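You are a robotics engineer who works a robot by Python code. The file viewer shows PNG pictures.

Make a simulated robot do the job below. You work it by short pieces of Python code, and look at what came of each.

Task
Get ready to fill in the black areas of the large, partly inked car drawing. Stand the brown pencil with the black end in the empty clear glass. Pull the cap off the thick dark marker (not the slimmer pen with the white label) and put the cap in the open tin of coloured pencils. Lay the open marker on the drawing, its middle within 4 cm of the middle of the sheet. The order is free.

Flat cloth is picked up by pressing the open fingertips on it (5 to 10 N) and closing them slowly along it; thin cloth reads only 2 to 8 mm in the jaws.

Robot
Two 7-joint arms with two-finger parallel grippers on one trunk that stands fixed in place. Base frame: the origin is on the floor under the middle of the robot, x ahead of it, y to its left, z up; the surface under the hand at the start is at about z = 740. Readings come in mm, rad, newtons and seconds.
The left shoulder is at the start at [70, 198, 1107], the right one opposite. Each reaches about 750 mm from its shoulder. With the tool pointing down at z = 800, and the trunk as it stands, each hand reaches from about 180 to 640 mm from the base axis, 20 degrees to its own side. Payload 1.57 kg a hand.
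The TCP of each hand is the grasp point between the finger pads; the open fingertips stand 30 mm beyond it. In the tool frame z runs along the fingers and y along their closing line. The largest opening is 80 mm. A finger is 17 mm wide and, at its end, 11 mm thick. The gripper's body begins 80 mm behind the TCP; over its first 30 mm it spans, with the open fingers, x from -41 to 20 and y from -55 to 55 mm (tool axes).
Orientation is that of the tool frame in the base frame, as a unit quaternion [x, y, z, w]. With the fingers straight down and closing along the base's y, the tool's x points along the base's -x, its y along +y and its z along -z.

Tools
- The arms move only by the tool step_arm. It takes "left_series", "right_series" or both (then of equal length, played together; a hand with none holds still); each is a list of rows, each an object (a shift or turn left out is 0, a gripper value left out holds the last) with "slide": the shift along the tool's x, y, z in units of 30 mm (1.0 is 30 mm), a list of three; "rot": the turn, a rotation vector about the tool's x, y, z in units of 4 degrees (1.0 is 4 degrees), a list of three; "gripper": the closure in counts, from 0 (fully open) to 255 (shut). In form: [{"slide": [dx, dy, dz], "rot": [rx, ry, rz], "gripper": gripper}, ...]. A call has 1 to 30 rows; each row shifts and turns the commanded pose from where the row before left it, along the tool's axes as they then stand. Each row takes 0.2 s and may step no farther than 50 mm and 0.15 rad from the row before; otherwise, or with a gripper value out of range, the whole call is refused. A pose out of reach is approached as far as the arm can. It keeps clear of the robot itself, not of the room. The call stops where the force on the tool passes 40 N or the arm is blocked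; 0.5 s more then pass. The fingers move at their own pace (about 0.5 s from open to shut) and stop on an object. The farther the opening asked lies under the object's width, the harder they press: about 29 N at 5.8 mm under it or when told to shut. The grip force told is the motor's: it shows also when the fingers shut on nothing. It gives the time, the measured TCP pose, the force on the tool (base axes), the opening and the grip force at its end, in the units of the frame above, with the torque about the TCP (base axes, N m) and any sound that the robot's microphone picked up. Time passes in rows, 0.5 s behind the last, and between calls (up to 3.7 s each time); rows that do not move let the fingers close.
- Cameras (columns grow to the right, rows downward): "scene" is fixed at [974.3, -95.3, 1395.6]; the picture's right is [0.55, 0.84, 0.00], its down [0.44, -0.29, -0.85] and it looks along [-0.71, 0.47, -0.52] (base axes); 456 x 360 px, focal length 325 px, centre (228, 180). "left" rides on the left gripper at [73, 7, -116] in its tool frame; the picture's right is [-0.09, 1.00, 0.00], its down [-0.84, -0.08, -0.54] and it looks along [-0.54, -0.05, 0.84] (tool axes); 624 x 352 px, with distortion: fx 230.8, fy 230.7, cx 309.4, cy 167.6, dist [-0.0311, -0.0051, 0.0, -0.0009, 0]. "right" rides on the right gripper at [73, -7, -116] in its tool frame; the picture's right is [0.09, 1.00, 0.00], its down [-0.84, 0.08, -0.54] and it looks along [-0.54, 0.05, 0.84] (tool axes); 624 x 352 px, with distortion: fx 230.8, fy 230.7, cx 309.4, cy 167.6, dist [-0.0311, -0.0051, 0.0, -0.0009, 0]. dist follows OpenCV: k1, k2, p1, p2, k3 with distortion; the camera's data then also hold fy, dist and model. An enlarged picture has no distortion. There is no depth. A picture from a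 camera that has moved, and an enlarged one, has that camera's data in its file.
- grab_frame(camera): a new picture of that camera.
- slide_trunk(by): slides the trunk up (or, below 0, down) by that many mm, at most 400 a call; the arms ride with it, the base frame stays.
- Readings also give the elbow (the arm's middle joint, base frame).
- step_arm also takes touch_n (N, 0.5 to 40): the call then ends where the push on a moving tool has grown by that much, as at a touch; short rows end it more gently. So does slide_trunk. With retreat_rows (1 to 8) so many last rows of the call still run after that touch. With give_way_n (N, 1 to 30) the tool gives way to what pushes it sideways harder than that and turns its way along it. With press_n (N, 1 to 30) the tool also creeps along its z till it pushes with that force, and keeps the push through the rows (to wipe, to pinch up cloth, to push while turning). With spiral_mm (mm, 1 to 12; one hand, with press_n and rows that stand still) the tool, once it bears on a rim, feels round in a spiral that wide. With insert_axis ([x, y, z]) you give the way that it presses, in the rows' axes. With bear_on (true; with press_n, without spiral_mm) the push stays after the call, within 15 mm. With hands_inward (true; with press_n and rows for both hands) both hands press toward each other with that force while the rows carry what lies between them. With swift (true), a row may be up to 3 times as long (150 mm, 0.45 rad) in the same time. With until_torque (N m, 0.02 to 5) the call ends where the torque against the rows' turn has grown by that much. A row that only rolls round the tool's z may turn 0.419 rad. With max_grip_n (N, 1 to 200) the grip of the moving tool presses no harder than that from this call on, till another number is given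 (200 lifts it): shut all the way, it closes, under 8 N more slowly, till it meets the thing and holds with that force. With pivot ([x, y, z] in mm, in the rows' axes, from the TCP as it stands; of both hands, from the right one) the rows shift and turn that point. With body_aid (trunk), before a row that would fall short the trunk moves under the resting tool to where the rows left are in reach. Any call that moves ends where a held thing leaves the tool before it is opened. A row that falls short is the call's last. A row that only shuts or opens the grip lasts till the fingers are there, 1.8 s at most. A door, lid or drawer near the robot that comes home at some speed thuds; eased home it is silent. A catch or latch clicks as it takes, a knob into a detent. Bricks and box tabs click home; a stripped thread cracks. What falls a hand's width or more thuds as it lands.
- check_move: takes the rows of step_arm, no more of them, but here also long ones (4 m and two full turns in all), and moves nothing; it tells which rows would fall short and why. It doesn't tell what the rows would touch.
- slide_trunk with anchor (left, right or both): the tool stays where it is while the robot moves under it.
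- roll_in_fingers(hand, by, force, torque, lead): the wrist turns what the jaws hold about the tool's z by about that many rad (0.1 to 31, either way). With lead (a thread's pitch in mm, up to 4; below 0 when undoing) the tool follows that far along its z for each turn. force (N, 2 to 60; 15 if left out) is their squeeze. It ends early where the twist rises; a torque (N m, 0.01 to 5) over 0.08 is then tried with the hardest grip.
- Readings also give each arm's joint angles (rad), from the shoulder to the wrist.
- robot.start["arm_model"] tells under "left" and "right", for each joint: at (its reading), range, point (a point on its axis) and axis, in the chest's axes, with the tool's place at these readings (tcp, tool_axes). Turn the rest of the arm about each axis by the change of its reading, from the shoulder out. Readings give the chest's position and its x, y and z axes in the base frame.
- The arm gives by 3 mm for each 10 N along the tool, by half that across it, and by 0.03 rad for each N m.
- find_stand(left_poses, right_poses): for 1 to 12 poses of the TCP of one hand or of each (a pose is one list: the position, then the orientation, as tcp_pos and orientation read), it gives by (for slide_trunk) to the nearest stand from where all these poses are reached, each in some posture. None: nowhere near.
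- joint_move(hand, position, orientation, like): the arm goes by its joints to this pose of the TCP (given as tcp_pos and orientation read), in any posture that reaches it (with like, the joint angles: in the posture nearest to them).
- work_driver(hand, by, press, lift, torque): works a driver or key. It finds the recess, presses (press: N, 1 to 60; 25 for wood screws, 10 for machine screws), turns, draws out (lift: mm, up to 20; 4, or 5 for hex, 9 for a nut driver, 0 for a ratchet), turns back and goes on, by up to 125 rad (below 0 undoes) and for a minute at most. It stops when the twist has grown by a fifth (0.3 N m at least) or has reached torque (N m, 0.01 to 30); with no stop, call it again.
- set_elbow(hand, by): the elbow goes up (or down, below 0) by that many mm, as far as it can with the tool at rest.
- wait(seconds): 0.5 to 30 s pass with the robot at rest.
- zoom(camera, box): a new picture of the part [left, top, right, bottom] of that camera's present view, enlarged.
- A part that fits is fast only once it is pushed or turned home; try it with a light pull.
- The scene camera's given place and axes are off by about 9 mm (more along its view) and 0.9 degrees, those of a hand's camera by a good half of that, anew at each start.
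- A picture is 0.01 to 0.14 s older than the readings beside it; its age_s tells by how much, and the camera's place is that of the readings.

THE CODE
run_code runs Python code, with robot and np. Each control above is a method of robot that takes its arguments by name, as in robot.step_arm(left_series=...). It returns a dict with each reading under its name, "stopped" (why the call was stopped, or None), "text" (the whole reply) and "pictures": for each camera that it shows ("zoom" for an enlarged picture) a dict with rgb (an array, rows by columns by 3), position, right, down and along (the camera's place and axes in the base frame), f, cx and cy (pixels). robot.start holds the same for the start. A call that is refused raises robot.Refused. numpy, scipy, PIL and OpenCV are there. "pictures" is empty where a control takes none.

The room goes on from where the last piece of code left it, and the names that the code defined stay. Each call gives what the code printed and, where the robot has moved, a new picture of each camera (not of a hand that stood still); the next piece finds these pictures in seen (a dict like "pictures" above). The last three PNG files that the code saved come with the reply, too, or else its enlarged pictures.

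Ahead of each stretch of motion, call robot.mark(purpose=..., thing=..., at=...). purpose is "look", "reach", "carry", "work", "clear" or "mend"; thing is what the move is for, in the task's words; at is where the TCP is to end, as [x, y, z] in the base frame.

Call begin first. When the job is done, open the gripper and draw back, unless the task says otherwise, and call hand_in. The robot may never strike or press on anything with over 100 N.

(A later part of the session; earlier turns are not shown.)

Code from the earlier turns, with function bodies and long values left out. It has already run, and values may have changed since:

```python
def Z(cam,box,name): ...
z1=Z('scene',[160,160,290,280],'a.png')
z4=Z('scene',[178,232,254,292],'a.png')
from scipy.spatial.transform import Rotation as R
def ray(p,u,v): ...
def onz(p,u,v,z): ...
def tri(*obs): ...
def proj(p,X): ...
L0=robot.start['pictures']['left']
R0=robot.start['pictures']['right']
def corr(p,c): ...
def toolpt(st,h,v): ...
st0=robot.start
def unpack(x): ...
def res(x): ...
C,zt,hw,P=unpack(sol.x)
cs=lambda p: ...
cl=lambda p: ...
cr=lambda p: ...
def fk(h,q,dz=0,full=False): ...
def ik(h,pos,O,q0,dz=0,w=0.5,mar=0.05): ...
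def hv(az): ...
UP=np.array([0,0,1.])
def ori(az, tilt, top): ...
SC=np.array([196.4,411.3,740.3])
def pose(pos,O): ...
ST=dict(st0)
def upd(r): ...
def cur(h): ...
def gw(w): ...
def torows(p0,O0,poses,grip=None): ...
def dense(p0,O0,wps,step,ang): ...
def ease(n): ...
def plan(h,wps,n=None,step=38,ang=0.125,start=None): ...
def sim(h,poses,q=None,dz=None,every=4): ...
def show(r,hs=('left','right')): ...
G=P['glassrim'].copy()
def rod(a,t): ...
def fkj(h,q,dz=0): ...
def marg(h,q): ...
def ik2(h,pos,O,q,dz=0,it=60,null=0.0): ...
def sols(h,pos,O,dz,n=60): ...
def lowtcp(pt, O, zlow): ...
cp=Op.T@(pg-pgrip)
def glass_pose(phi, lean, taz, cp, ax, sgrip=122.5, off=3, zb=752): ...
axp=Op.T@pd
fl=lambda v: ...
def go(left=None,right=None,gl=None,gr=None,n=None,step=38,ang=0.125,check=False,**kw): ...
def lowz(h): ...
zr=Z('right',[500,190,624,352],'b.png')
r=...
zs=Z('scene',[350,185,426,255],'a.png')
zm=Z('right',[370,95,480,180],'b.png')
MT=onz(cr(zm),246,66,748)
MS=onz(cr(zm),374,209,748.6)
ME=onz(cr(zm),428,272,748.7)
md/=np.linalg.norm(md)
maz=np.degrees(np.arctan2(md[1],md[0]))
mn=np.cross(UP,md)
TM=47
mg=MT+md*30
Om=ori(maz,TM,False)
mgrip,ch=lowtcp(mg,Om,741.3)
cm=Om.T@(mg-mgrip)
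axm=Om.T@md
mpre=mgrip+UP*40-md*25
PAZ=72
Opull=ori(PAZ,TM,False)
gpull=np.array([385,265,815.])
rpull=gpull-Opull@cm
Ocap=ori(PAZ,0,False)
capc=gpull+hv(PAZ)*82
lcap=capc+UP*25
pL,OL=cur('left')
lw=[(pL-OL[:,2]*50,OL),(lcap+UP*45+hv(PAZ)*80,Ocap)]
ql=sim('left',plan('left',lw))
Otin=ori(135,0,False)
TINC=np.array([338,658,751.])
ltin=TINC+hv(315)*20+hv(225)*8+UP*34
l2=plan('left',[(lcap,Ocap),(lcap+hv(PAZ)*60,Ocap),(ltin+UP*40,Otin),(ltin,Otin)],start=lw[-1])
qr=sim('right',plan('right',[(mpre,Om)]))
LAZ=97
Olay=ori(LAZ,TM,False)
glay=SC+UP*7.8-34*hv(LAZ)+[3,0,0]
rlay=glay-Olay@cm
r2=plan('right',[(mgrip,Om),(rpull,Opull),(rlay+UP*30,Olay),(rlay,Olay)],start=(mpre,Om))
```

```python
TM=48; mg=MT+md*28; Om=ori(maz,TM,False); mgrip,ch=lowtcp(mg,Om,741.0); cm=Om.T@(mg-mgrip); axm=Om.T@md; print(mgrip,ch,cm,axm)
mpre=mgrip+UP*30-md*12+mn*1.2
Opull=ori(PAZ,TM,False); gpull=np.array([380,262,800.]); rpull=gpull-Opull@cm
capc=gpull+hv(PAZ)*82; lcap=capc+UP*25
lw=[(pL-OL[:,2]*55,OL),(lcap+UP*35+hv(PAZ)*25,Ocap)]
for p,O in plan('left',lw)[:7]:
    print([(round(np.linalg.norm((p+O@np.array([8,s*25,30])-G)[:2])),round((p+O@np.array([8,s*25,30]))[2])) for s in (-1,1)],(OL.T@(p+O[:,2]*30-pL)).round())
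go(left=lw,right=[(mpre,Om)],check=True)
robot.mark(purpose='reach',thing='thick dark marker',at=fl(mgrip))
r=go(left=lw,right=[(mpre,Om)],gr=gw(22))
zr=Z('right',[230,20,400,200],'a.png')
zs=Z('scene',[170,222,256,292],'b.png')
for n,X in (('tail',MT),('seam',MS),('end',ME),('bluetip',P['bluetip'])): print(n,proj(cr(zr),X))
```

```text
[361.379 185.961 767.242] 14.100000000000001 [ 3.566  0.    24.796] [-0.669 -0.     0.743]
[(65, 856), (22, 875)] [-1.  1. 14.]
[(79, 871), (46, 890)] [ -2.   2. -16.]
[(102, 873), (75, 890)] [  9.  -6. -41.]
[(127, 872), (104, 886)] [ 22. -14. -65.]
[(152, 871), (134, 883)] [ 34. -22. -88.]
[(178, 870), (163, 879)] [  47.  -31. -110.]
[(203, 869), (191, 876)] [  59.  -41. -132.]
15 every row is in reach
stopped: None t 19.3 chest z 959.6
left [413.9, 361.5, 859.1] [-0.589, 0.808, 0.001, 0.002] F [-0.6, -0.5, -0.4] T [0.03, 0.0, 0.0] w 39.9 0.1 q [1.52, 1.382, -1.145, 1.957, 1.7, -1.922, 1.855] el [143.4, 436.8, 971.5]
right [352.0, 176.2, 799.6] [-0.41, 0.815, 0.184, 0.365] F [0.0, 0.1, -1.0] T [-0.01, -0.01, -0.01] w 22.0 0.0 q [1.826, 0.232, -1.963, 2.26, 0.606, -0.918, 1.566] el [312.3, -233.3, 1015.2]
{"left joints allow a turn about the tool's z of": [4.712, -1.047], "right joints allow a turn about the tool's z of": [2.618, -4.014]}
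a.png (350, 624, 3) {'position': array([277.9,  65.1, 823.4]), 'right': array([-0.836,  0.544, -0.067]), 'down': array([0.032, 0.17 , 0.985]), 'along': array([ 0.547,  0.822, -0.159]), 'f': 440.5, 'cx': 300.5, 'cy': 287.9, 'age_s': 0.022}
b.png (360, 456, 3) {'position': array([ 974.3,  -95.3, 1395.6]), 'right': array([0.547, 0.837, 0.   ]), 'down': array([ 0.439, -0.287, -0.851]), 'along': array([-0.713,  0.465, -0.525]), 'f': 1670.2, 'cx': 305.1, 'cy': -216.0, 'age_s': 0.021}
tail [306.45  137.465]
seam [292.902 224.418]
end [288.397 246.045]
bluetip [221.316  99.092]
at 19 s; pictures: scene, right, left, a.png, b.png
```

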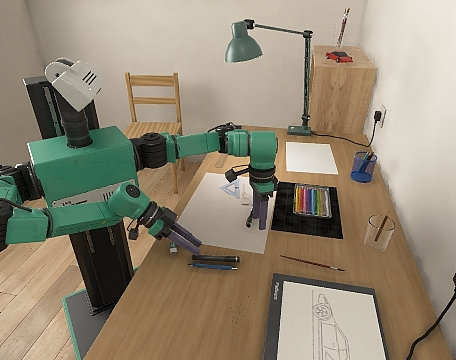

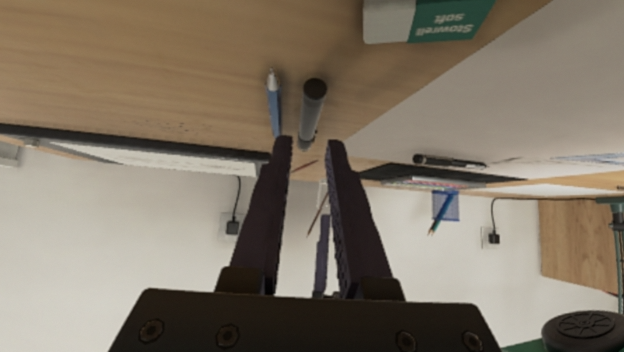

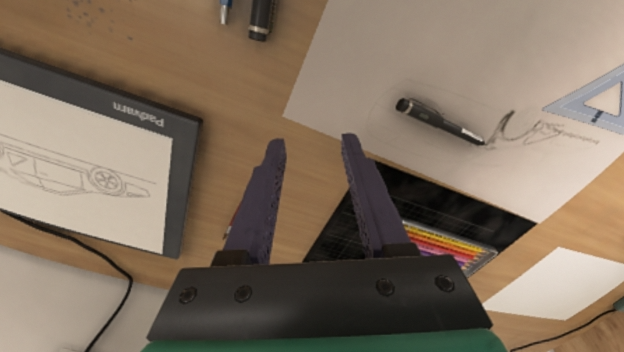

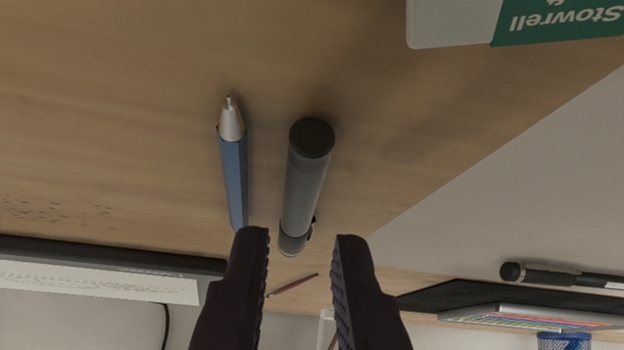

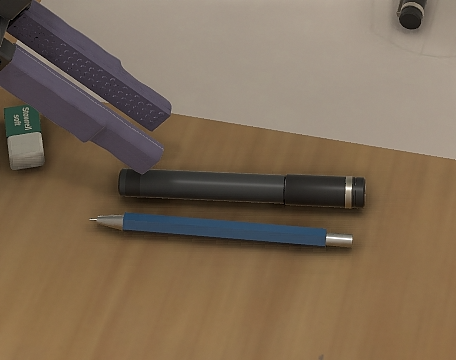

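```python
CT={}
for h,p in (('left',cl(L0)),('right',cr(R0))):
    O=R.from_quat(st0[h+'_orientation']).as_matrix(); t=np.array(st0[h+'_tcp_pos'])
    CT[h]=dict(position=O.T@(p['position']-t),right=O.T@p['right'],down=O.T@p['down'],along=O.T@p['along'])
def ch_(h,pic,pose=None):
    t,O=pose or cur(h); q=dict(pic); c=CT[h]
    q.update(position=t+O@c['position'],right=O@c['right'],down=O@c['down'],along=O@c['along']); return q
pR,OR=cur('right'); c=ch_('right',zr)
print(CT, mpre,pR)
for n,uv,z in (('tail',(312,137),748),('tailL',(289,136),748),('tailR',(335,139),748),('seam',(295.5,222),748.5),('blue',(232,127),745),('blue edge',(247,150),745)):
    X=onz(c,*uv,z); print(n,X,OR.T@(X-pR),(X-pR)@md,(X-pR)@mn)
for sy in (-1,1): print([proj(c,pR+OR@np.array([sx*hw,sy*11,30])) for sx in (1,-1)],[proj(cs(zs),pR+OR@np.array([sx*hw,sy*11,30])) for sx in (1,-1)])
print(np.degrees(R.from_matrix(OR@Om.T).as_rotvec()))
zl=Z('left',[200,0,310,62],'a.png')
zr2=Z('right',[270,110,350,160],'b.png')
```

```text
{'left': {'position': array([  77.21 ,    4.707, -119.195]), 'right': array([-0.089,  0.996,  0.005]), 'down': array([-0.84 , -0.072, -0.538]), 'along': array([-0.535, -0.052,  0.843])}, 'right': {'position': array([  72.743,   -7.383, -106.397]), 'right': array([ 0.097,  0.995, -0.002]), 'down': array([-0.835,  0.08 , -0.544]), 'along': array([-0.541,  0.055,  0.839])}} [353.244 177.058 797.242] [352.  176.2 799.6]
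tail [352.527 176.902 748.   ] [37.923 -0.037 35.002] 0.8776936855813954 -0.0027936999052141824
tailL [358.778 173.259 748.   ] [37.388 -7.228 35.595] 1.6936847348202708 -7.191833971211785
tailR [346.612 181.082 748.   ] [38.038  7.204 34.88 ] 0.6933285021149412 7.237464712621545
seam [405.121 247.273 748.5  ] [-20.928  -0.344 100.231] 88.73104788906589 -0.10485048458429674
blue [375.65 165.1  745.  ] [ 37.288 -25.64   40.197] 5.237352679778521 -25.594329605205782
blue edge [381.525 179.704 745.   ] [ 27.153 -21.658  51.564] 20.456886104410128 -21.576358414482275
[array([270.463, 227.438]), array([267.763, 268.556])] [array([142.437, 160.655]), array([161.542, 144.457])]
[array([334.82 , 233.051]), array([328.593, 273.55 ])] [array([148.406, 132.039]), array([167.155, 115.963])]
[ 0.237 -0.132  0.134]
a.png (350, 624, 3) {'position': array([385.3, 295.3, 973.6]), 'right': array([-0.92 ,  0.392,  0.001]), 'down': array([0.328, 0.77 , 0.547]), 'along': array([ 0.214,  0.503, -0.837]), 'f': 1225.9, 'cx': 608.4, 'cy': 915.4, 'age_s': 0.021}
b.png (350, 624, 3) {'position': array([277.9,  65.1, 823.4]), 'right': array([-0.836,  0.544, -0.067]), 'down': array([0.032, 0.17 , 0.985]), 'along': array([ 0.547,  0.822, -0.159]), 'f': 1610.5, 'cx': 307.5, 'cy': 403.1, 'age_s': 0.022}
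at 19 s; pictures: a.png, b.png
```

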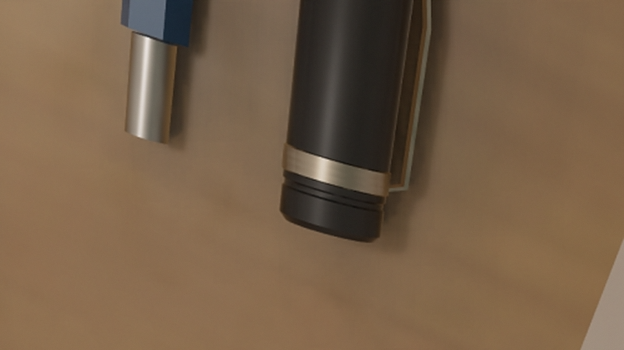

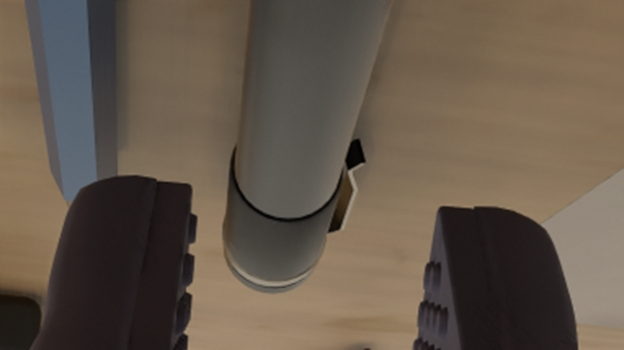

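```python
pR,OR=cur('right')
go(right=[(pR+md*12+mn*1.9-UP*12,OR),(pR+md*13+mn*1.9-UP*26,OR)],n=4); print(lowz('right'))
pR,OR=cur('right')
if ST['stopped'] is None and abs(ST['right_wrist_force'][2])<3:
    go(right=[(pR-UP*9,OR)],n=9,touch_n=3); print(lowz('right'))
zr=Z('right',[250,90,370,190],'a.png')
zs=Z('scene',[170,222,256,292],'b.png')
```

```text
stopped: None t 20.5 chest z 959.6
right [358.7, 187.7, 774.0] [-0.41, 0.815, 0.184, 0.365] F [0.7, 0.3, 0.0] T [0.0, 0.0, -0.02] w 22.0 0.0 q [1.745, 0.18, -2.005, 2.178, 0.524, -0.909, 1.58] el [319.9, -216.3, 991.4]
{"right joints allow a turn about the tool's z of": [2.618, -2.618]}
747.8243426595398
stopped: stopped in row 9 (right hand): the force on the tool changed by as much as was asked; the commanded pose now lies on the row's line, as far along as the tool got t 23.1 chest z 959.6
right [360.6, 187.8, 766.2] [-0.41, 0.815, 0.184, 0.365] F [0.0, 0.2, -0.3] T [-0.01, -0.01, -0.01] w 22.0 0.1 q [1.723, 0.18, -2.018, 2.168, 0.496, -0.906, 1.581] el [320.8, -218.3, 984.8]
{"right joints allow a turn about the tool's z of": [2.618, -2.618], 'stopped in row 9 (right hand)': "the force on the tool changed by as much as was asked; the commanded pose now lies on the row's line, as far along as the tool got"}
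740.0243426595398
a.png (350, 624, 3) {'position': array([283.6,  76.8, 789.5]), 'right': array([-0.836,  0.545, -0.067]), 'down': array([0.031, 0.17 , 0.985]), 'along': array([ 0.548,  0.821, -0.159]), 'f': 803.0, 'cx': 309.7, 'cy': 271.9, 'age_s': 0.045}
b.png (360, 456, 3) {'position': array([ 974.3,  -95.3, 1395.6]), 'right': array([0.547, 0.837, 0.   ]), 'down': array([ 0.439, -0.287, -0.851]), 'along': array([-0.713,  0.465, -0.525]), 'f': 1670.2, 'cx': 305.1, 'cy': -216.0, 'age_s': 0.044}
at 23 s; pictures: scene, right, a.png, b.png
```

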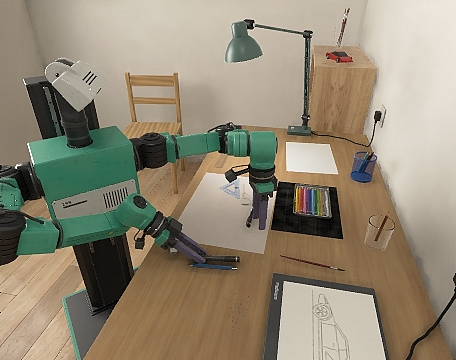

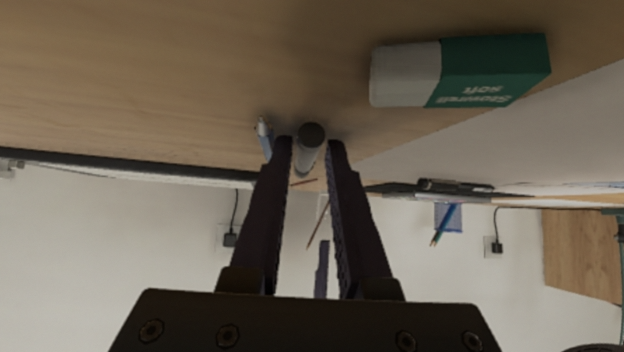

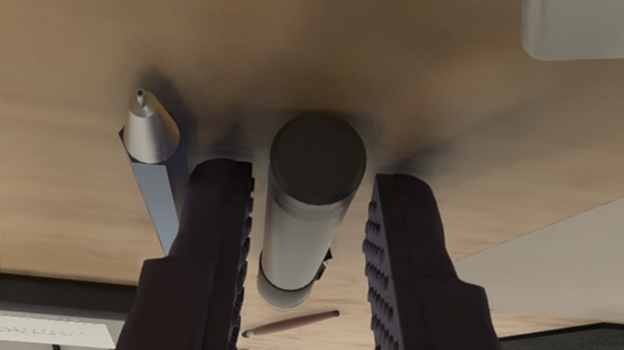

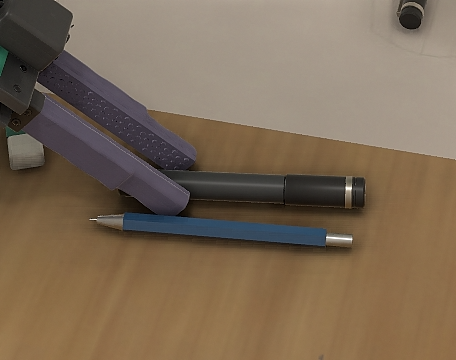

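```python
r=upd(robot.step_arm(right_series=[dict(gripper=255)],max_grip_n=200)); show(r,['right'])
pRg,ORg=cur('right'); qRg=np.array(ST['right_joint angles'])
assert 10<ST['right_width']<17
robot.mark(purpose='carry',thing='thick dark marker, to the left hand for uncapping',at=fl(rpull))
r=go(right=[(pRg+UP*22+md*4,ORg),(rpull,Opull)],step=28,ang=0.1)
zs=Z('scene',[190,190,276,260],'a.png')
zl=Z('left',[220,0,400,170],'b.png')
zr=Z('right',[250,100,370,220],'c.png')
```

```text
stopped: None t 23.8 chest z 959.6
right [360.1, 188.3, 766.4] [-0.41, 0.816, 0.184, 0.363] F [0.8, 0.3, -0.3] T [0.01, -0.04, -0.03] w 13.6 28.9 q [1.724, 0.176, -2.016, 2.168, 0.499, -0.908, 1.581] el [320.2, -219.3, 987.4]
{'left_mean force': [0.19, 0.28, 0.09], 'right_mean force': [0.19, 0.03, 0.02], "right joints allow a turn about the tool's z of": [2.618, -2.618]}
stopped: None t 25.4 chest z 959.6
right [375.1, 246.9, 819.8] [-0.538, 0.738, 0.238, 0.331] F [-0.2, 0.5, -0.5] T [0.0, -0.04, -0.02] w 13.5 29.2 q [1.918, 0.07, -1.941, 1.939, 0.969, -0.511, 1.101] el [309.6, -190.9, 1035.8]
{"right joints allow a turn about the tool's z of": [2.793, -6.283]}
a.png (360, 456, 3) {'position': array([ 974.3,  -95.3, 1395.6]), 'right': array([0.547, 0.837, 0.   ]), 'down': array([ 0.439, -0.287, -0.851]), 'along': array([-0.713,  0.465, -0.525]), 'f': 1670.2, 'cx': 202.3, 'cy': -51.4, 'age_s': 0.046}
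b.png (350, 624, 3) {'position': array([384.4, 293.8, 973.6]), 'right': array([-0.92 ,  0.391,  0.001]), 'down': array([0.328, 0.771, 0.546]), 'along': array([ 0.213,  0.503, -0.838]), 'f': 463.3, 'cx': 310.2, 'cy': 345.3, 'age_s': 0.046}
c.png (350, 624, 3) {'position': array([339.8, 117.7, 842.6]), 'right': array([-0.965,  0.251, -0.073]), 'down': array([-0.03 ,  0.174,  0.984]), 'along': array([ 0.26 ,  0.952, -0.161]), 'f': 669.3, 'cx': 309.8, 'cy': 197.2, 'age_s': 0.048}
at 25 s; pictures: scene, right, a.png, b.png, c.png
```

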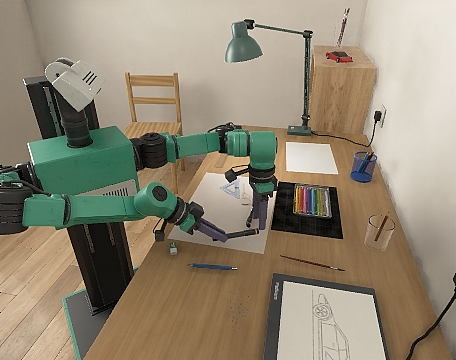

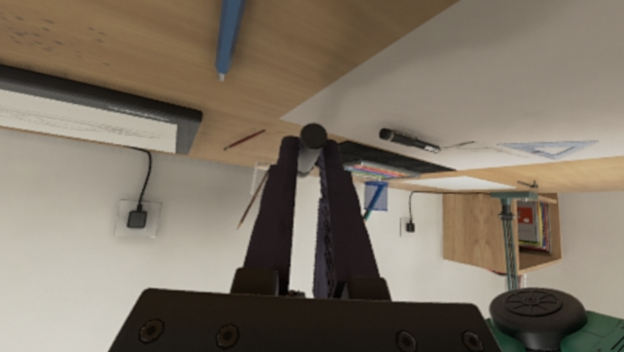

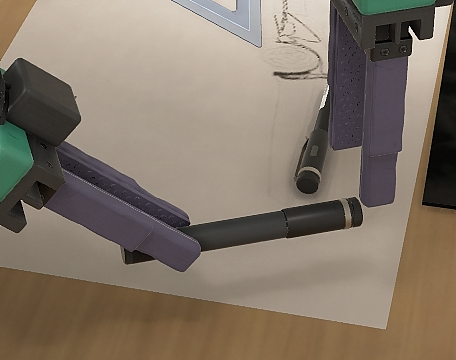

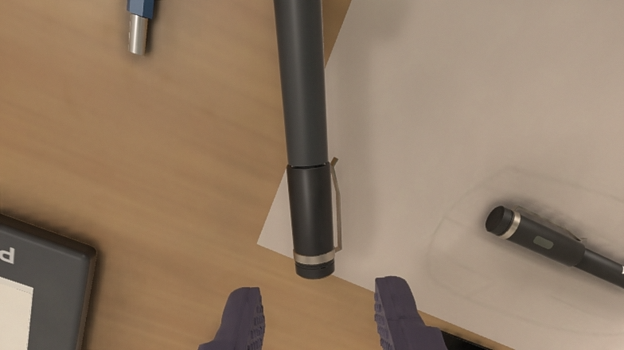

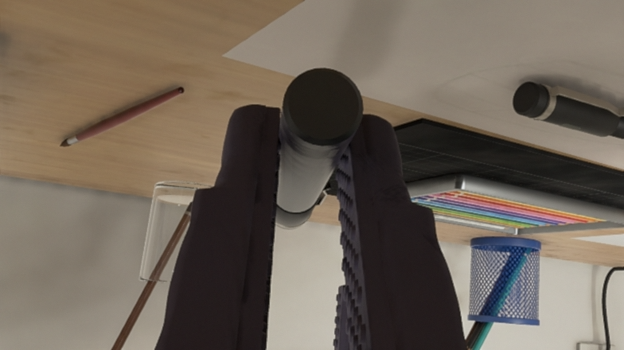

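```python
pL,OL=cur('left'); pR,OR=cur('right'); print(pL,lw[1][0])
pLm=(pL+np.array([413.9,361.5,859.1])+lw[1][0])/3
c=ch_('left',zl,(pLm,OL))
A,e=tri((cs(zs),283,223),(c,308,162)); print('seam',A,e,OL.T@(A-pLm))
B,e=tri((cs(zs),358,211.5),(c,315,271)); print('end',B,e,OL.T@(B-pLm))
for s in (0,88,131):
    X=pR+OR@(cm+axm*(s-28)); print(s,X,OL.T@(X-pLm),proj(cs(zs),X),proj(c,X))
print('barrel top',OL.T@(onz(c,298,0,A[2])-pLm),'cap edges',[OL.T@(onz(c,u,215,A[2])-pLm) for u in (290,332,341)])
for sy in (-1,1): print([proj(cs(zs),pLm+OL@np.array([sx*hw,sy*20,30])) for sx in (1,-1)],[proj(c,pLm+OL@np.array([sx*hw,sy*20,30])) for sx in (1,-1)])
```

```text
[412.7 361.  859. ] [413.065 363.763 860.   ]
seam [399.906 320.794 800.814] [0.5, 0.5] [43.714 -0.011 58.31 ]
end [414.124 361.376 800.426] [0.4, 0.4] [ 0.73  -1.129 58.937]
0 [371.517 235.529 800.535] [133.577   0.925  58.087] [123.515 251.014] [ 279.796 -206.567]
88 [398.623 319.25  800.705] [45.578  0.739 58.409] [280.17  222.648] [309.696 154.83 ]
131 [411.868 360.159 800.788] [ 2.578  0.648 58.566] [354.342 209.217] [318.886 265.906]
barrel top [90.531  1.184 58.049] cap edges [array([24.538, -8.78 , 58.409]), array([23.113,  7.35 , 58.431]), array([22.808, 10.805, 58.436])]
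[array([359.577, 193.586]), array([388.136, 188.344])] [array([260.363, 287.803]), array([266.744, 327.227])]
[array([335.132, 149.11 ]), array([362.766, 144.225])] [array([373.678, 278.782]), array([374.377, 319.149])]
at 25 s; pictures: none, as the robot has not moved
```

```python
tgt=pL+OL@np.array([22,0.3,33])
robot.mark(purpose='reach',thing='cap of the thick dark marker',at=fl(tgt))
r=go(left=[(pL+OL@np.array([18,0.3,15]),OL),(tgt,OL)],n=4,gl=gw(30))
zs=Z('scene',[200,195,276,255],'a.png')
zl=Z('left',[250,70,380,190],'b.png')
```

```text
stopped: None t 26.6 chest z 959.6
left [405.6, 340.2, 824.9] [-0.59, 0.807, 0.002, 0.001] F [-0.9, -0.3, -0.4] T [0.0, -0.04, 0.01] w 30.3 0.1 q [1.449, 1.419, -1.178, 2.075, 1.681, -1.819, 1.927] el [135.0, 443.2, 964.4]
{"left joints allow a turn about the tool's z of": [4.887, -1.047]}
a.png (360, 456, 3) {'position': array([ 974.3,  -95.3, 1395.6]), 'right': array([0.547, 0.837, 0.   ]), 'down': array([ 0.439, -0.287, -0.851]), 'along': array([-0.713,  0.465, -0.525]), 'f': 1948.6, 'cx': 168.0, 'cy': -90.0, 'age_s': 0.018}
b.png (350, 624, 3) {'position': array([377.6, 272.9, 940.7]), 'right': array([-0.92 ,  0.392,  0.002]), 'down': array([0.329, 0.77 , 0.546]), 'along': array([ 0.212,  0.503, -0.838]), 'f': 667.8, 'cx': 295.0, 'cy': 285.0, 'age_s': 0.018}
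at 27 s; pictures: scene, left, a.png, b.png
```

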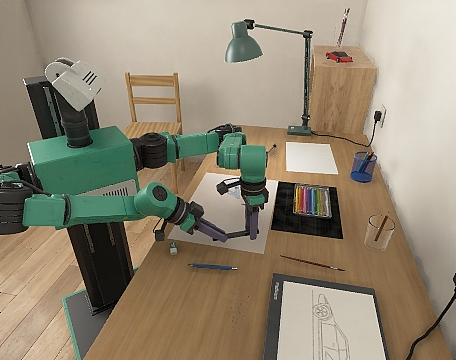

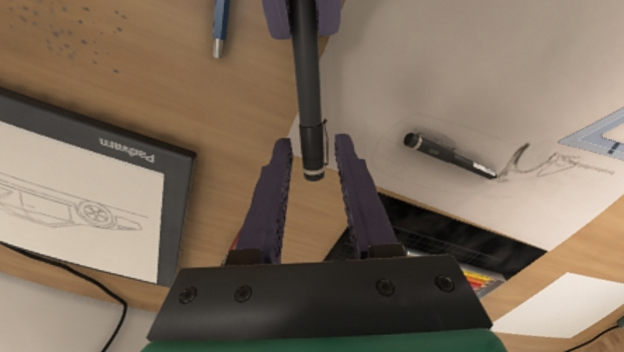

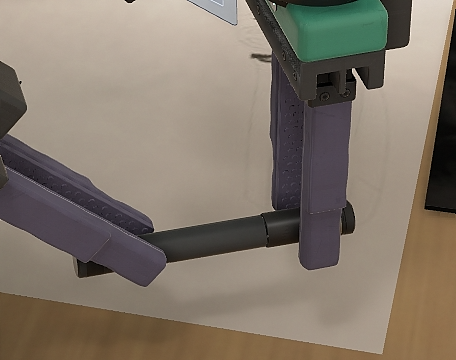

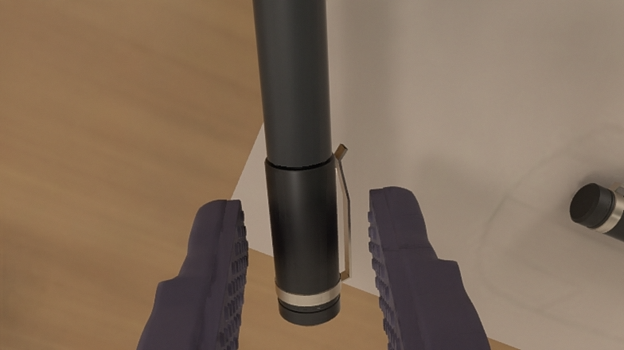

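```python
pL,OL=cur('left'); c=ch_('left',zl)
A,e=tri((cs(zs),263,230),(c,300,160)); print('seam',A,e,OL.T@(A-pL))
assert 22<(OL.T@(A-pL))[2]<27.5
r=upd(robot.step_arm(left_series=[dict(gripper=255),dict(slide=[0,0,0])],max_grip_n=30)); show(r)
zs=Z('scene',[200,195,276,255],'a.png')
zl=Z('left',[250,70,380,190],'b.png')
```

```text
seam [399.588 321.243 800.498] [0.3, 0.3] [19.984 -0.072 24.322]
stopped: None t 27.6 chest z 959.6
left [405.5, 340.6, 824.9] [-0.588, 0.809, 0.002, 0.0] F [-1.4, 0.8, -0.7] T [-0.01, 0.0, -0.08] w 18.7 28.8 q [1.449, 1.419, -1.178, 2.073, 1.682, -1.82, 1.922] el [135.0, 443.2, 964.4]
right [375.0, 247.2, 819.8] [-0.537, 0.739, 0.237, 0.33] F [0.5, -0.3, 0.8] T [-0.03, 0.02, -0.06] w 13.5 29.2 q [1.916, 0.068, -1.941, 1.939, 0.965, -0.517, 1.107] el [310.6, -187.7, 1035.9]
{'left_mean force': [-0.46, 0.17, 0.05], 'right_mean force': [0.36, -0.26, -0.08], "left joints allow a turn about the tool's z of": [4.887, -1.047]}
a.png (360, 456, 3) {'position': array([ 974.3,  -95.3, 1395.6]), 'right': array([0.547, 0.837, 0.   ]), 'down': array([ 0.439, -0.287, -0.851]), 'along': array([-0.713,  0.465, -0.525]), 'f': 1948.6, 'cx': 168.0, 'cy': -90.0, 'age_s': 0.022}
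b.png (350, 624, 3) {'position': array([377.6, 273.5, 940.2]), 'right': array([-0.92 ,  0.393,  0.001]), 'down': array([0.33 , 0.771, 0.544]), 'along': array([ 0.212,  0.501, -0.839]), 'f': 667.8, 'cx': 295.0, 'cy': 285.0, 'age_s': 0.022}
at 28 s; pictures: scene, left, a.png, b.png
```

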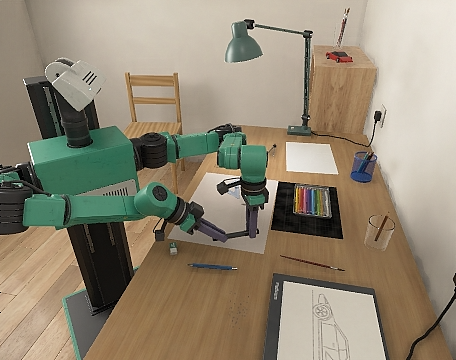

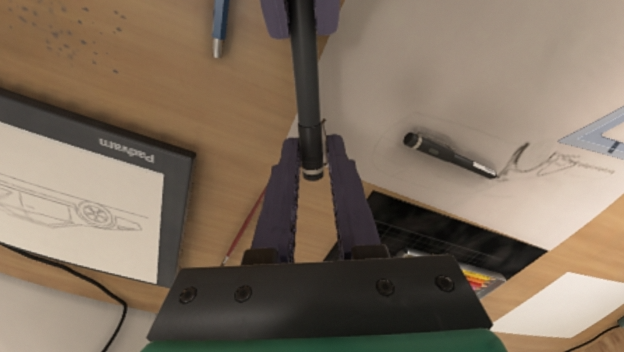

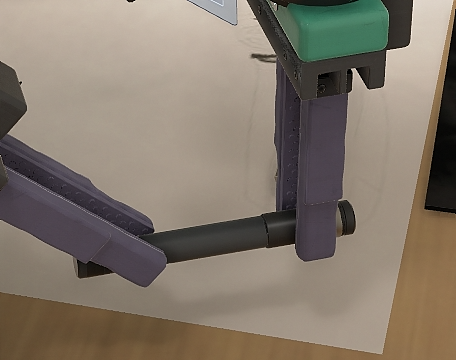

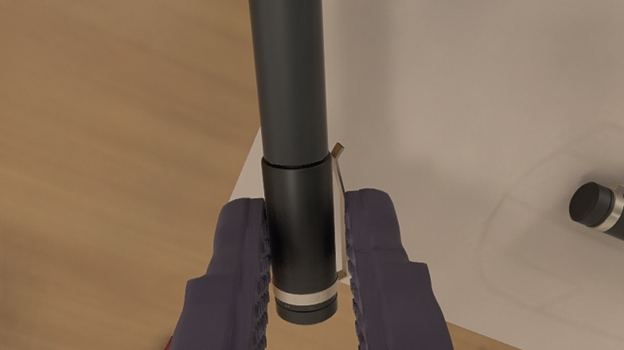

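```python
pL,OL=cur('left')
robot.mark(purpose='work',thing='pull the cap off the thick dark marker',at=fl(pL-OL[:,0]*55))
r=upd(robot.step_arm(left_series=[dict(slide=[-d/30,0,0]) for d in (2,2.5,2.5,2.5,3,3,3)])); show(r)
zs=Z('scene',[200,195,276,255],'a.png')
zl=Z('left',[250,70,380,190],'b.png')
```

```text
stopped: None t 29.5 chest z 959.6
left [411.0, 358.6, 825.3] [-0.591, 0.807, 0.002, 0.001] F [0.0, -0.3, -0.3] T [0.02, -0.03, 0.02] w 18.6 29.1 q [1.443, 1.422, -1.175, 2.016, 1.667, -1.824, 1.861] el [134.0, 442.2, 962.8]
right [374.6, 247.2, 819.8] [-0.537, 0.738, 0.238, 0.331] F [-0.2, 0.6, 0.4] T [0.02, -0.02, 0.01] w 13.5 29.3 q [1.916, 0.068, -1.941, 1.939, 0.967, -0.515, 1.105] el [310.6, -187.7, 1035.9]
{"left joints allow a turn about the tool's z of": [4.712, -1.047], 'heard': 'pop'}
a.png (360, 456, 3) {'position': array([ 974.3,  -95.3, 1395.6]), 'right': array([0.547, 0.837, 0.   ]), 'down': array([ 0.439, -0.287, -0.851]), 'along': array([-0.713,  0.465, -0.525]), 'f': 1948.6, 'cx': 168.0, 'cy': -90.0, 'age_s': 0.046}
b.png (350, 624, 3) {'position': array([383.2, 291.1, 941.1]), 'right': array([-0.92 ,  0.391,  0.001]), 'down': array([0.328, 0.771, 0.546]), 'along': array([ 0.212,  0.503, -0.838]), 'f': 667.8, 'cx': 295.0, 'cy': 285.0, 'age_s': 0.046}
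at 29 s; pictures: scene, left, a.png, b.png
```

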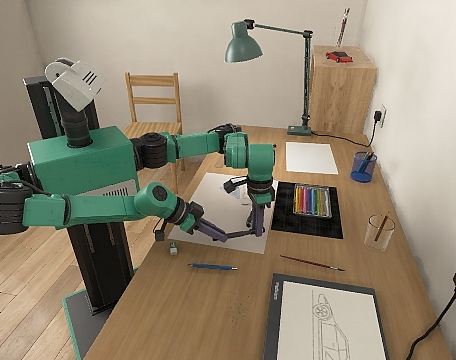

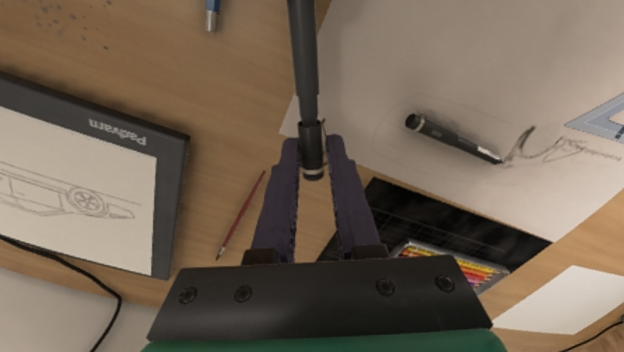

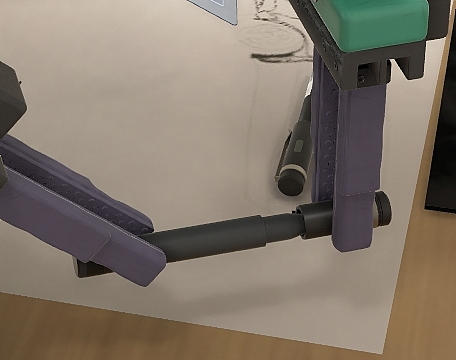

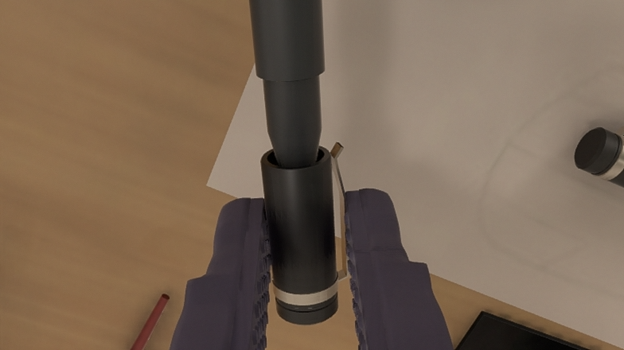

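```python
pL,OL=cur('left')
Otin=ori(135,0,False); ltin=np.array([338,658,751+8.2+24.5])+hv(315)*10+hv(225)*4
first=[(pL-OL[:,0]*d,OL) for d in (10,30)]
poses=first+plan('left',[(pL-OL[:,0]*60,OL),(ltin+UP*22,Otin)],start=first[-1],step=36)
rows=torows(pL,OL,poses); print(len(rows),robot.check_move(left_series=rows)['text'])
robot.mark(purpose='carry',thing='cap, into the open tin of coloured pencils',at=fl(ltin))
r=upd(robot.step_arm(left_series=rows)); show(r)
zs=Z('scene',[200,195,276,255],'a.png')
zt_=Z('scene',[275,165,351,225],'b.png')
zl=Z('left',[210,30,420,230],'c.png')
```

```text
14 every row is in reach
stopped: None t 32.7 chest z 960.7
left [342.2, 649.1, 804.9] [0.923, -0.385, 0.002, -0.001] F [-0.2, 0.1, 0.2] T [-0.03, 0.01, 0.01] w 18.6 28.7 q [1.382, 1.433, -1.107, 0.981, 1.396, -1.777, 1.874] el [131.2, 442.9, 962.5]
right [374.7, 247.2, 819.7] [-0.537, 0.738, 0.238, 0.331] F [-0.4, 0.4, -0.5] T [0.01, 0.03, 0.01] w 13.5 28.6 q [1.916, 0.072, -1.941, 1.941, 0.965, -0.513, 1.105] el [310.6, -187.7, 1035.9]
{"left joints allow a turn about the tool's z of": [4.887, -1.047]}
a.png (360, 456, 3) {'position': array([ 974.3,  -95.3, 1395.6]), 'right': array([0.547, 0.837, 0.   ]), 'down': array([ 0.439, -0.287, -0.851]), 'along': array([-0.713,  0.465, -0.525]), 'f': 1948.6, 'cx': 168.0, 'cy': -90.0, 'age_s': 0.026}
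b.png (360, 456, 3) {'position': array([ 974.3,  -95.3, 1395.6]), 'right': array([0.547, 0.837, 0.   ]), 'down': array([ 0.439, -0.287, -0.851]), 'along': array([-0.713,  0.465, -0.525]), 'f': 1948.6, 'cx': -282.0, 'cy': 90.0, 'age_s': 0.026}
c.png (350, 624, 3) {'position': array([388.8, 593.7, 921.1]), 'right': array([-0.771, -0.636, -0.003]), 'down': array([-0.539,  0.65 ,  0.535]), 'along': array([-0.338,  0.415, -0.845]), 'f': 396.5, 'cx': 301.6, 'cy': 241.7, 'age_s': 0.026}
at 33 s; pictures: scene, left, a.png, b.png, c.png
```

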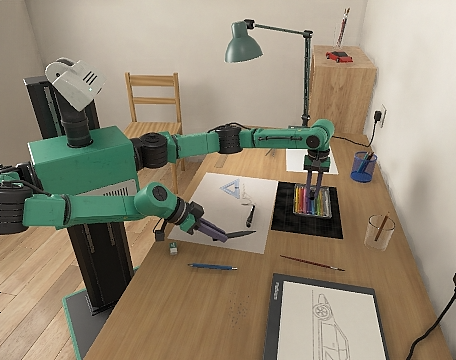

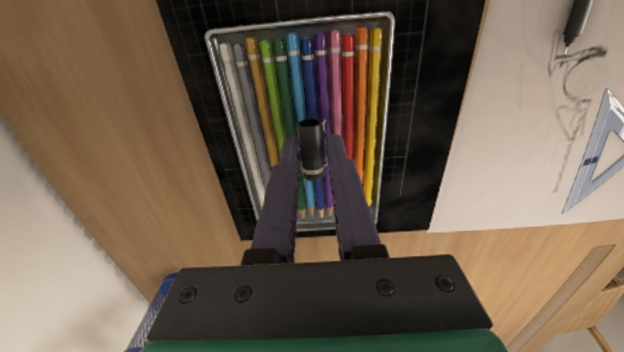

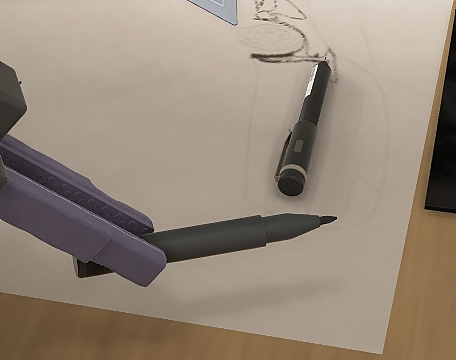

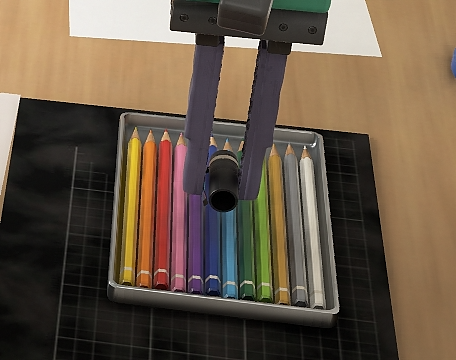

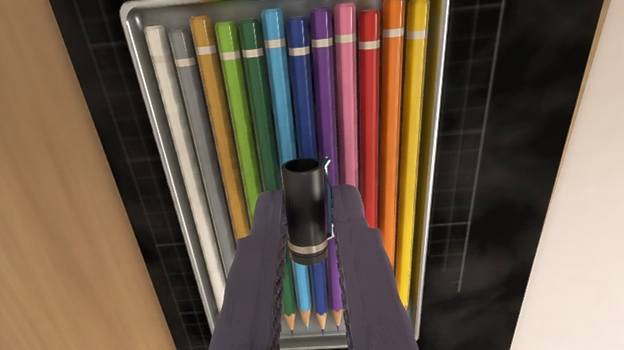

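```python
pL,OL=cur('left'); c=ch_('left',zl)
zz=[]
for a,b in [((212,275),(300,49)),((230,281),(274,40)),((195,275),(322,42))]:
    X,e=tri((cs(zt_),*a),(c,*b)); print(X,e,OL.T@(X-pL)); zz.append(X[2])
pR,OR=cur('right')
print('nib',(onz(cs(zs),338,218,800.6)-onz(cs(zs),79,267,800.6)))
drop=pL[2]-24.4-8.1-np.mean(zz); print('drop',drop); assert 15<drop<27
r=upd(robot.step_arm(left_series=[dict(slide=[0,0,d/30]) for d in [(drop-5)/3]*3+[1.5,1.2,1,1,0.8,0.8,0.8,0.8]],touch_n=2.5)); show(r,['left'])
zt_=Z('scene',[275,165,351,225],'b.png')
zl=Z('left',[250,70,380,190],'c.png')
```

```text
[381.925 607.13  753.087] [0.1, 0.1] [57.622  1.477 51.977]
[391.681 611.086 753.38 ] [0.1, 0.1] [61.676 -8.24  51.728]
[376.699 599.653 752.811] [0.3, 0.3] [59.258 10.452 52.227]
nib [ 37.292 120.465   0.   ]
drop 19.307258333689788
stopped: stopped in row 11 (left hand): the force on the tool changed by as much as was asked; the commanded pose now lies on the row's line, as far along as the tool got t 35.5 chest z 960.7
left [343.3, 648.7, 786.1] [0.923, -0.385, 0.003, -0.001] F [0.3, 0.2, 2.3] T [0.03, -0.03, -0.01] w 18.6 28.8 q [1.325, 1.445, -1.122, 0.993, 1.435, -1.717, 1.881] el [125.7, 443.6, 958.9]
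{"left joints allow a turn about the tool's z of": [4.887, -1.047], 'stopped in row 11 (left hand)': "the force on the tool changed by as much as was asked; the commanded pose now lies on the row's line, as far along as the tool got"}
b.png (360, 456, 3) {'position': array([ 974.3,  -95.3, 1395.6]), 'right': array([0.547, 0.837, 0.   ]), 'down': array([ 0.439, -0.287, -0.851]), 'along': array([-0.713,  0.465, -0.525]), 'f': 1948.6, 'cx': -282.0, 'cy': 90.0, 'age_s': 0.024}
c.png (350, 624, 3) {'position': array([390.6, 592.3, 902.1]), 'right': array([-0.773, -0.634, -0.004]), 'down': array([-0.536,  0.65 ,  0.538]), 'along': array([-0.339,  0.419, -0.843]), 'f': 667.8, 'cx': 295.0, 'cy': 285.0, 'age_s': 0.025}
at 35 s; pictures: scene, left, b.png, c.png
```

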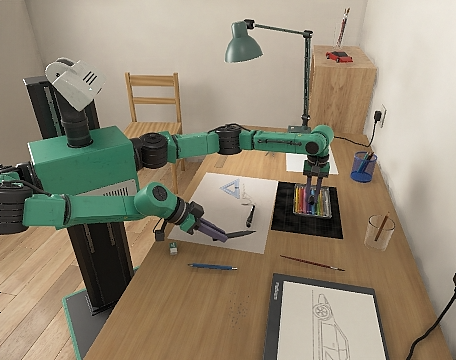

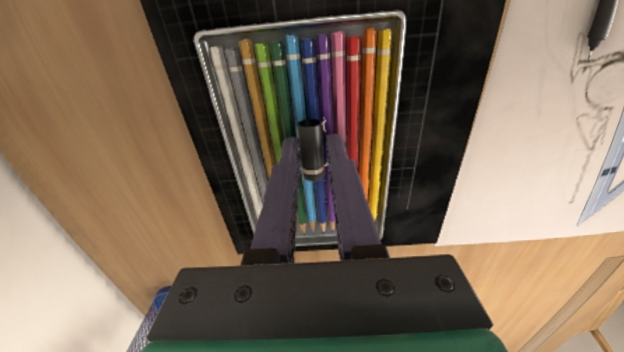

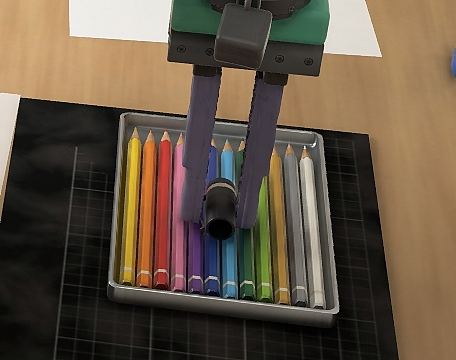

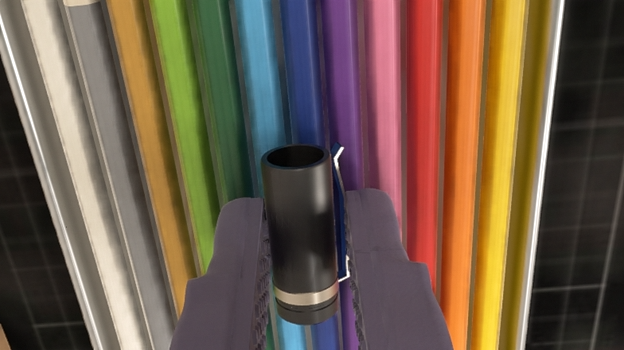

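```python
pL,OL=cur('left')
Oup=R.from_rotvec(np.radians(-12)*hv(145)).as_matrix()@OL
pup=pL+UP*100+hv(55)*8
rows=[dict(gripper=gw(23)),dict(gripper=gw(34))]+torows(pL,OL,plan('left',[(pL+UP*30,OL),(pup,Oup)],step=30))
rows[4]['gripper']=0
print(robot.check_move(left_series=rows)['text'])
robot.mark(purpose='clear',thing='cap in the tin',at=fl(pup))
r=upd(robot.step_arm(left_series=rows)); show(r)
zt_=Z('scene',[275,165,351,225],'b.png')
zl=Z('left',[220,20,400,160],'c.png')
LAZ=91; Olay=ori(LAZ,TM,False); mid=SC+[5,-6,7.7]; rlay=mid-35*hv(LAZ)-Olay@cm
go(right=[(rlay+UP*14,Olay)],check=True,step=30)
print(rlay,robot.check_move(right_series=torows(*cur('right'),[(rlay+UP*14,Olay),(rlay-UP*2,Olay)]))['text'])
sim('right',plan('right',[(rlay+UP*14,Olay)],step=30),every=2)
```

```text
every row is in reach
stopped: None t 37.8 chest z 960.7
left [348.6, 653.1, 885.4] [0.918, -0.383, 0.024, -0.102] F [0.1, -0.3, 0.0] T [0.01, -0.01, 0.0] w 79.7 0.1 q [1.466, 1.511, -0.99, 1.196, 1.257, -1.829, 1.95] el [108.2, 444.5, 974.1]
right [373.5, 246.0, 819.6] [-0.537, 0.738, 0.238, 0.331] F [0.4, 0.0, 0.6] T [-0.01, 0.0, -0.01] w 13.5 29.0 q [1.916, 0.07, -1.941, 1.941, 0.967, -0.513, 1.105] el [310.6, -187.7, 1035.9]
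{"left joints allow a turn about the tool's z of": [4.887, -1.047]}
b.png (360, 456, 3) {'position': array([ 974.3,  -95.3, 1395.6]), 'right': array([0.547, 0.837, 0.   ]), 'down': array([ 0.439, -0.287, -0.851]), 'along': array([-0.713,  0.465, -0.525]), 'f': 1948.6, 'cx': -282.0, 'cy': 90.0, 'age_s': 0.034}
c.png (350, 624, 3) {'position': array([381.8, 578.3, 995.6]), 'right': array([-0.759, -0.619, -0.201]), 'down': array([-0.603,  0.553,  0.575]), 'along': array([-0.245,  0.558, -0.793]), 'f': 564.2, 'cx': 310.0, 'cy': 368.6, 'age_s': 0.034}
9 every row is in reach
[202.291 354.267 767.242] every row is in reach
0 [364. 252. 818.] [ 1.91  0.05 -1.94  1.93  0.96 -0.51  1.11] 0.0 [ 311. -184. 1034.]
2 [323. 278. 808.] [ 1.87 -0.05 -1.92  1.92  0.91 -0.53  1.13] 0.0 [ 310. -160. 1025.]
4 [276. 307. 798.] [ 1.84 -0.17 -1.91  1.88  0.88 -0.53  1.14] 0.0 [ 306. -129. 1016.]
6 [230. 337. 787.] [ 1.81 -0.31 -1.9   1.81  0.87 -0.52  1.13] 0.0 [ 295.  -96. 1007.]
8 [202. 354. 781.] [ 1.3  -0.35 -1.7   1.75  0.81 -0.88  0.71] 0.7 [286. -86. 898.]
at 38 s; pictures: scene, left, b.png, c.png
```

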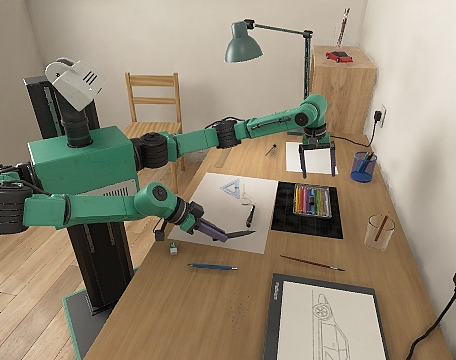

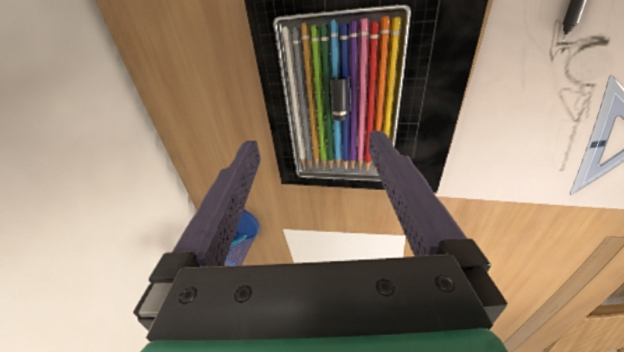

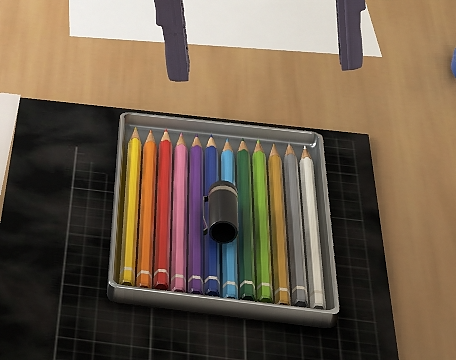

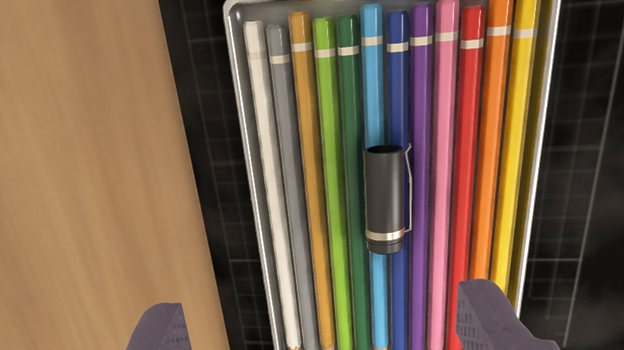

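```python
rlay=rlay+np.array([1,-3,0])
robot.mark(purpose='carry',thing='open marker, onto the middle of the car drawing',at=fl(rlay))
r=go(right=[(rlay+UP*14,Olay)],step=28); print(lowz('right'))
zs=Z('scene',[195,170,271,230],'a.png')
zr=Z('right',[250,90,370,190],'b.png')
print([toolpt(ST,'right',cm+axm*(s-28)) for s in (0,63,126)])
```

```text
stopped: None t 40.0 chest z 961.2
right [204.7, 353.7, 781.2] [0.651, -0.64, -0.292, -0.283] F [0.2, -0.3, 0.5] T [-0.02, 0.01, 0.0] w 13.5 29.3 q [1.782, -0.384, -1.888, 1.773, 0.88, -0.518, 1.103] el [286.7, -80.8, 999.6]
{"right joints allow a turn about the tool's z of": [2.094, 0.0]}
754.8802659113255
a.png (360, 456, 3) {'position': array([ 974.3,  -95.3, 1395.6]), 'right': array([0.547, 0.837, 0.   ]), 'down': array([ 0.439, -0.287, -0.851]), 'along': array([-0.713,  0.465, -0.525]), 'f': 1948.6, 'cx': 198.0, 'cy': 60.0, 'age_s': 0.023}
b.png (350, 624, 3) {'position': array([213.6, 217.9, 805.1]), 'right': array([-0.995, -0.08 , -0.063]), 'down': array([-0.075,  0.156,  0.985]), 'along': array([-0.069,  0.985, -0.161]), 'f': 803.0, 'cx': 309.7, 'cy': 271.9, 'age_s': 0.024}
[array([204.83 , 341.747, 761.954]), array([203.608, 404.735, 761.975]), array([202.386, 467.723, 761.995])]
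at 40 s; pictures: scene, right, a.png, b.png
```

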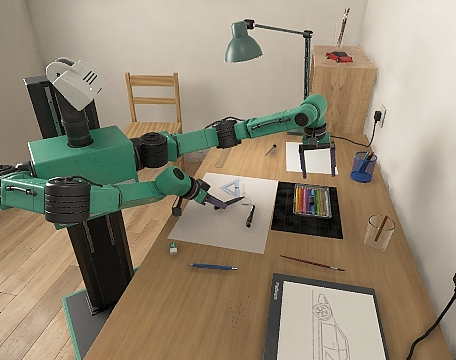

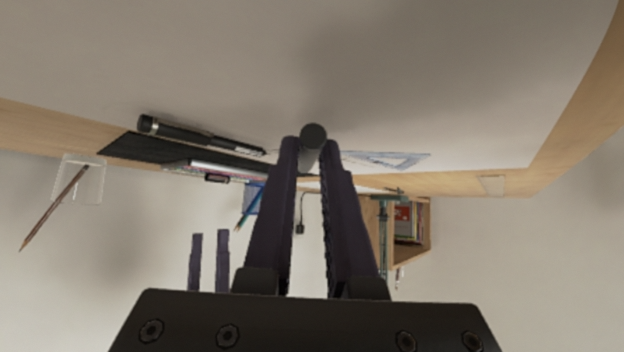

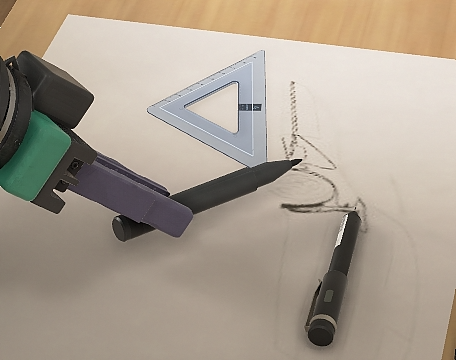

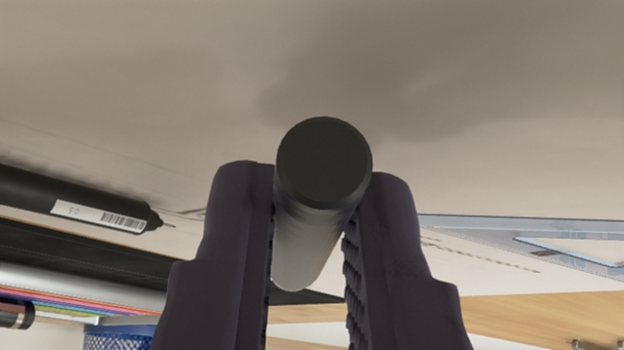

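```python
pR,OR=cur('right')
steps=[np.array([0,-0.7,-3.4])]*3+[-UP*d for d in (1.5,1.2,1,0.8,0.8,0.8,0.8)]
rows=[dict(slide=fl(OR.T@s/30)) for s in steps]
print(robot.check_move(right_series=rows)['text'])
r=upd(robot.step_arm(right_series=rows,touch_n=2.5)); show(r,['right']); print(lowz('right'))
zs=Z('scene',[195,170,271,230],'a.png')
zr=Z('right',[250,90,370,190],'b.png')
```

```text
every row is in reach
stopped: stopped in row 9 (right hand): the force on the tool changed by as much as was asked; the commanded pose now lies on the row's line, as far along as the tool got t 42.3 chest z 961.2
right [204.8, 350.8, 767.1] [0.651, -0.641, -0.292, -0.284] F [0.1, -0.5, 0.4] T [-0.01, -0.01, 0.01] w 13.5 28.9 q [1.735, -0.38, -1.92, 1.766, 0.824, -0.52, 1.117] el [288.6, -84.8, 987.7]
{"right joints allow a turn about the tool's z of": [1.92, 0.0], 'stopped in row 9 (right hand)': "the force on the tool changed by as much as was asked; the commanded pose now lies on the row's line, as far along as the tool got"}
740.803440928561
a.png (360, 456, 3) {'position': array([ 974.3,  -95.3, 1395.6]), 'right': array([0.547, 0.837, 0.   ]), 'down': array([ 0.439, -0.287, -0.851]), 'along': array([-0.713,  0.465, -0.525]), 'f': 1948.6, 'cx': 198.0, 'cy': 60.0, 'age_s': 0.032}
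b.png (350, 624, 3) {'position': array([213.5, 216.3, 790.7]), 'right': array([-0.995, -0.079, -0.061]), 'down': array([-0.073,  0.158,  0.985]), 'along': array([-0.068,  0.984, -0.163]), 'f': 803.0, 'cx': 309.7, 'cy': 271.9, 'age_s': 0.034}
at 42 s; pictures: scene, right, a.png, b.png
```

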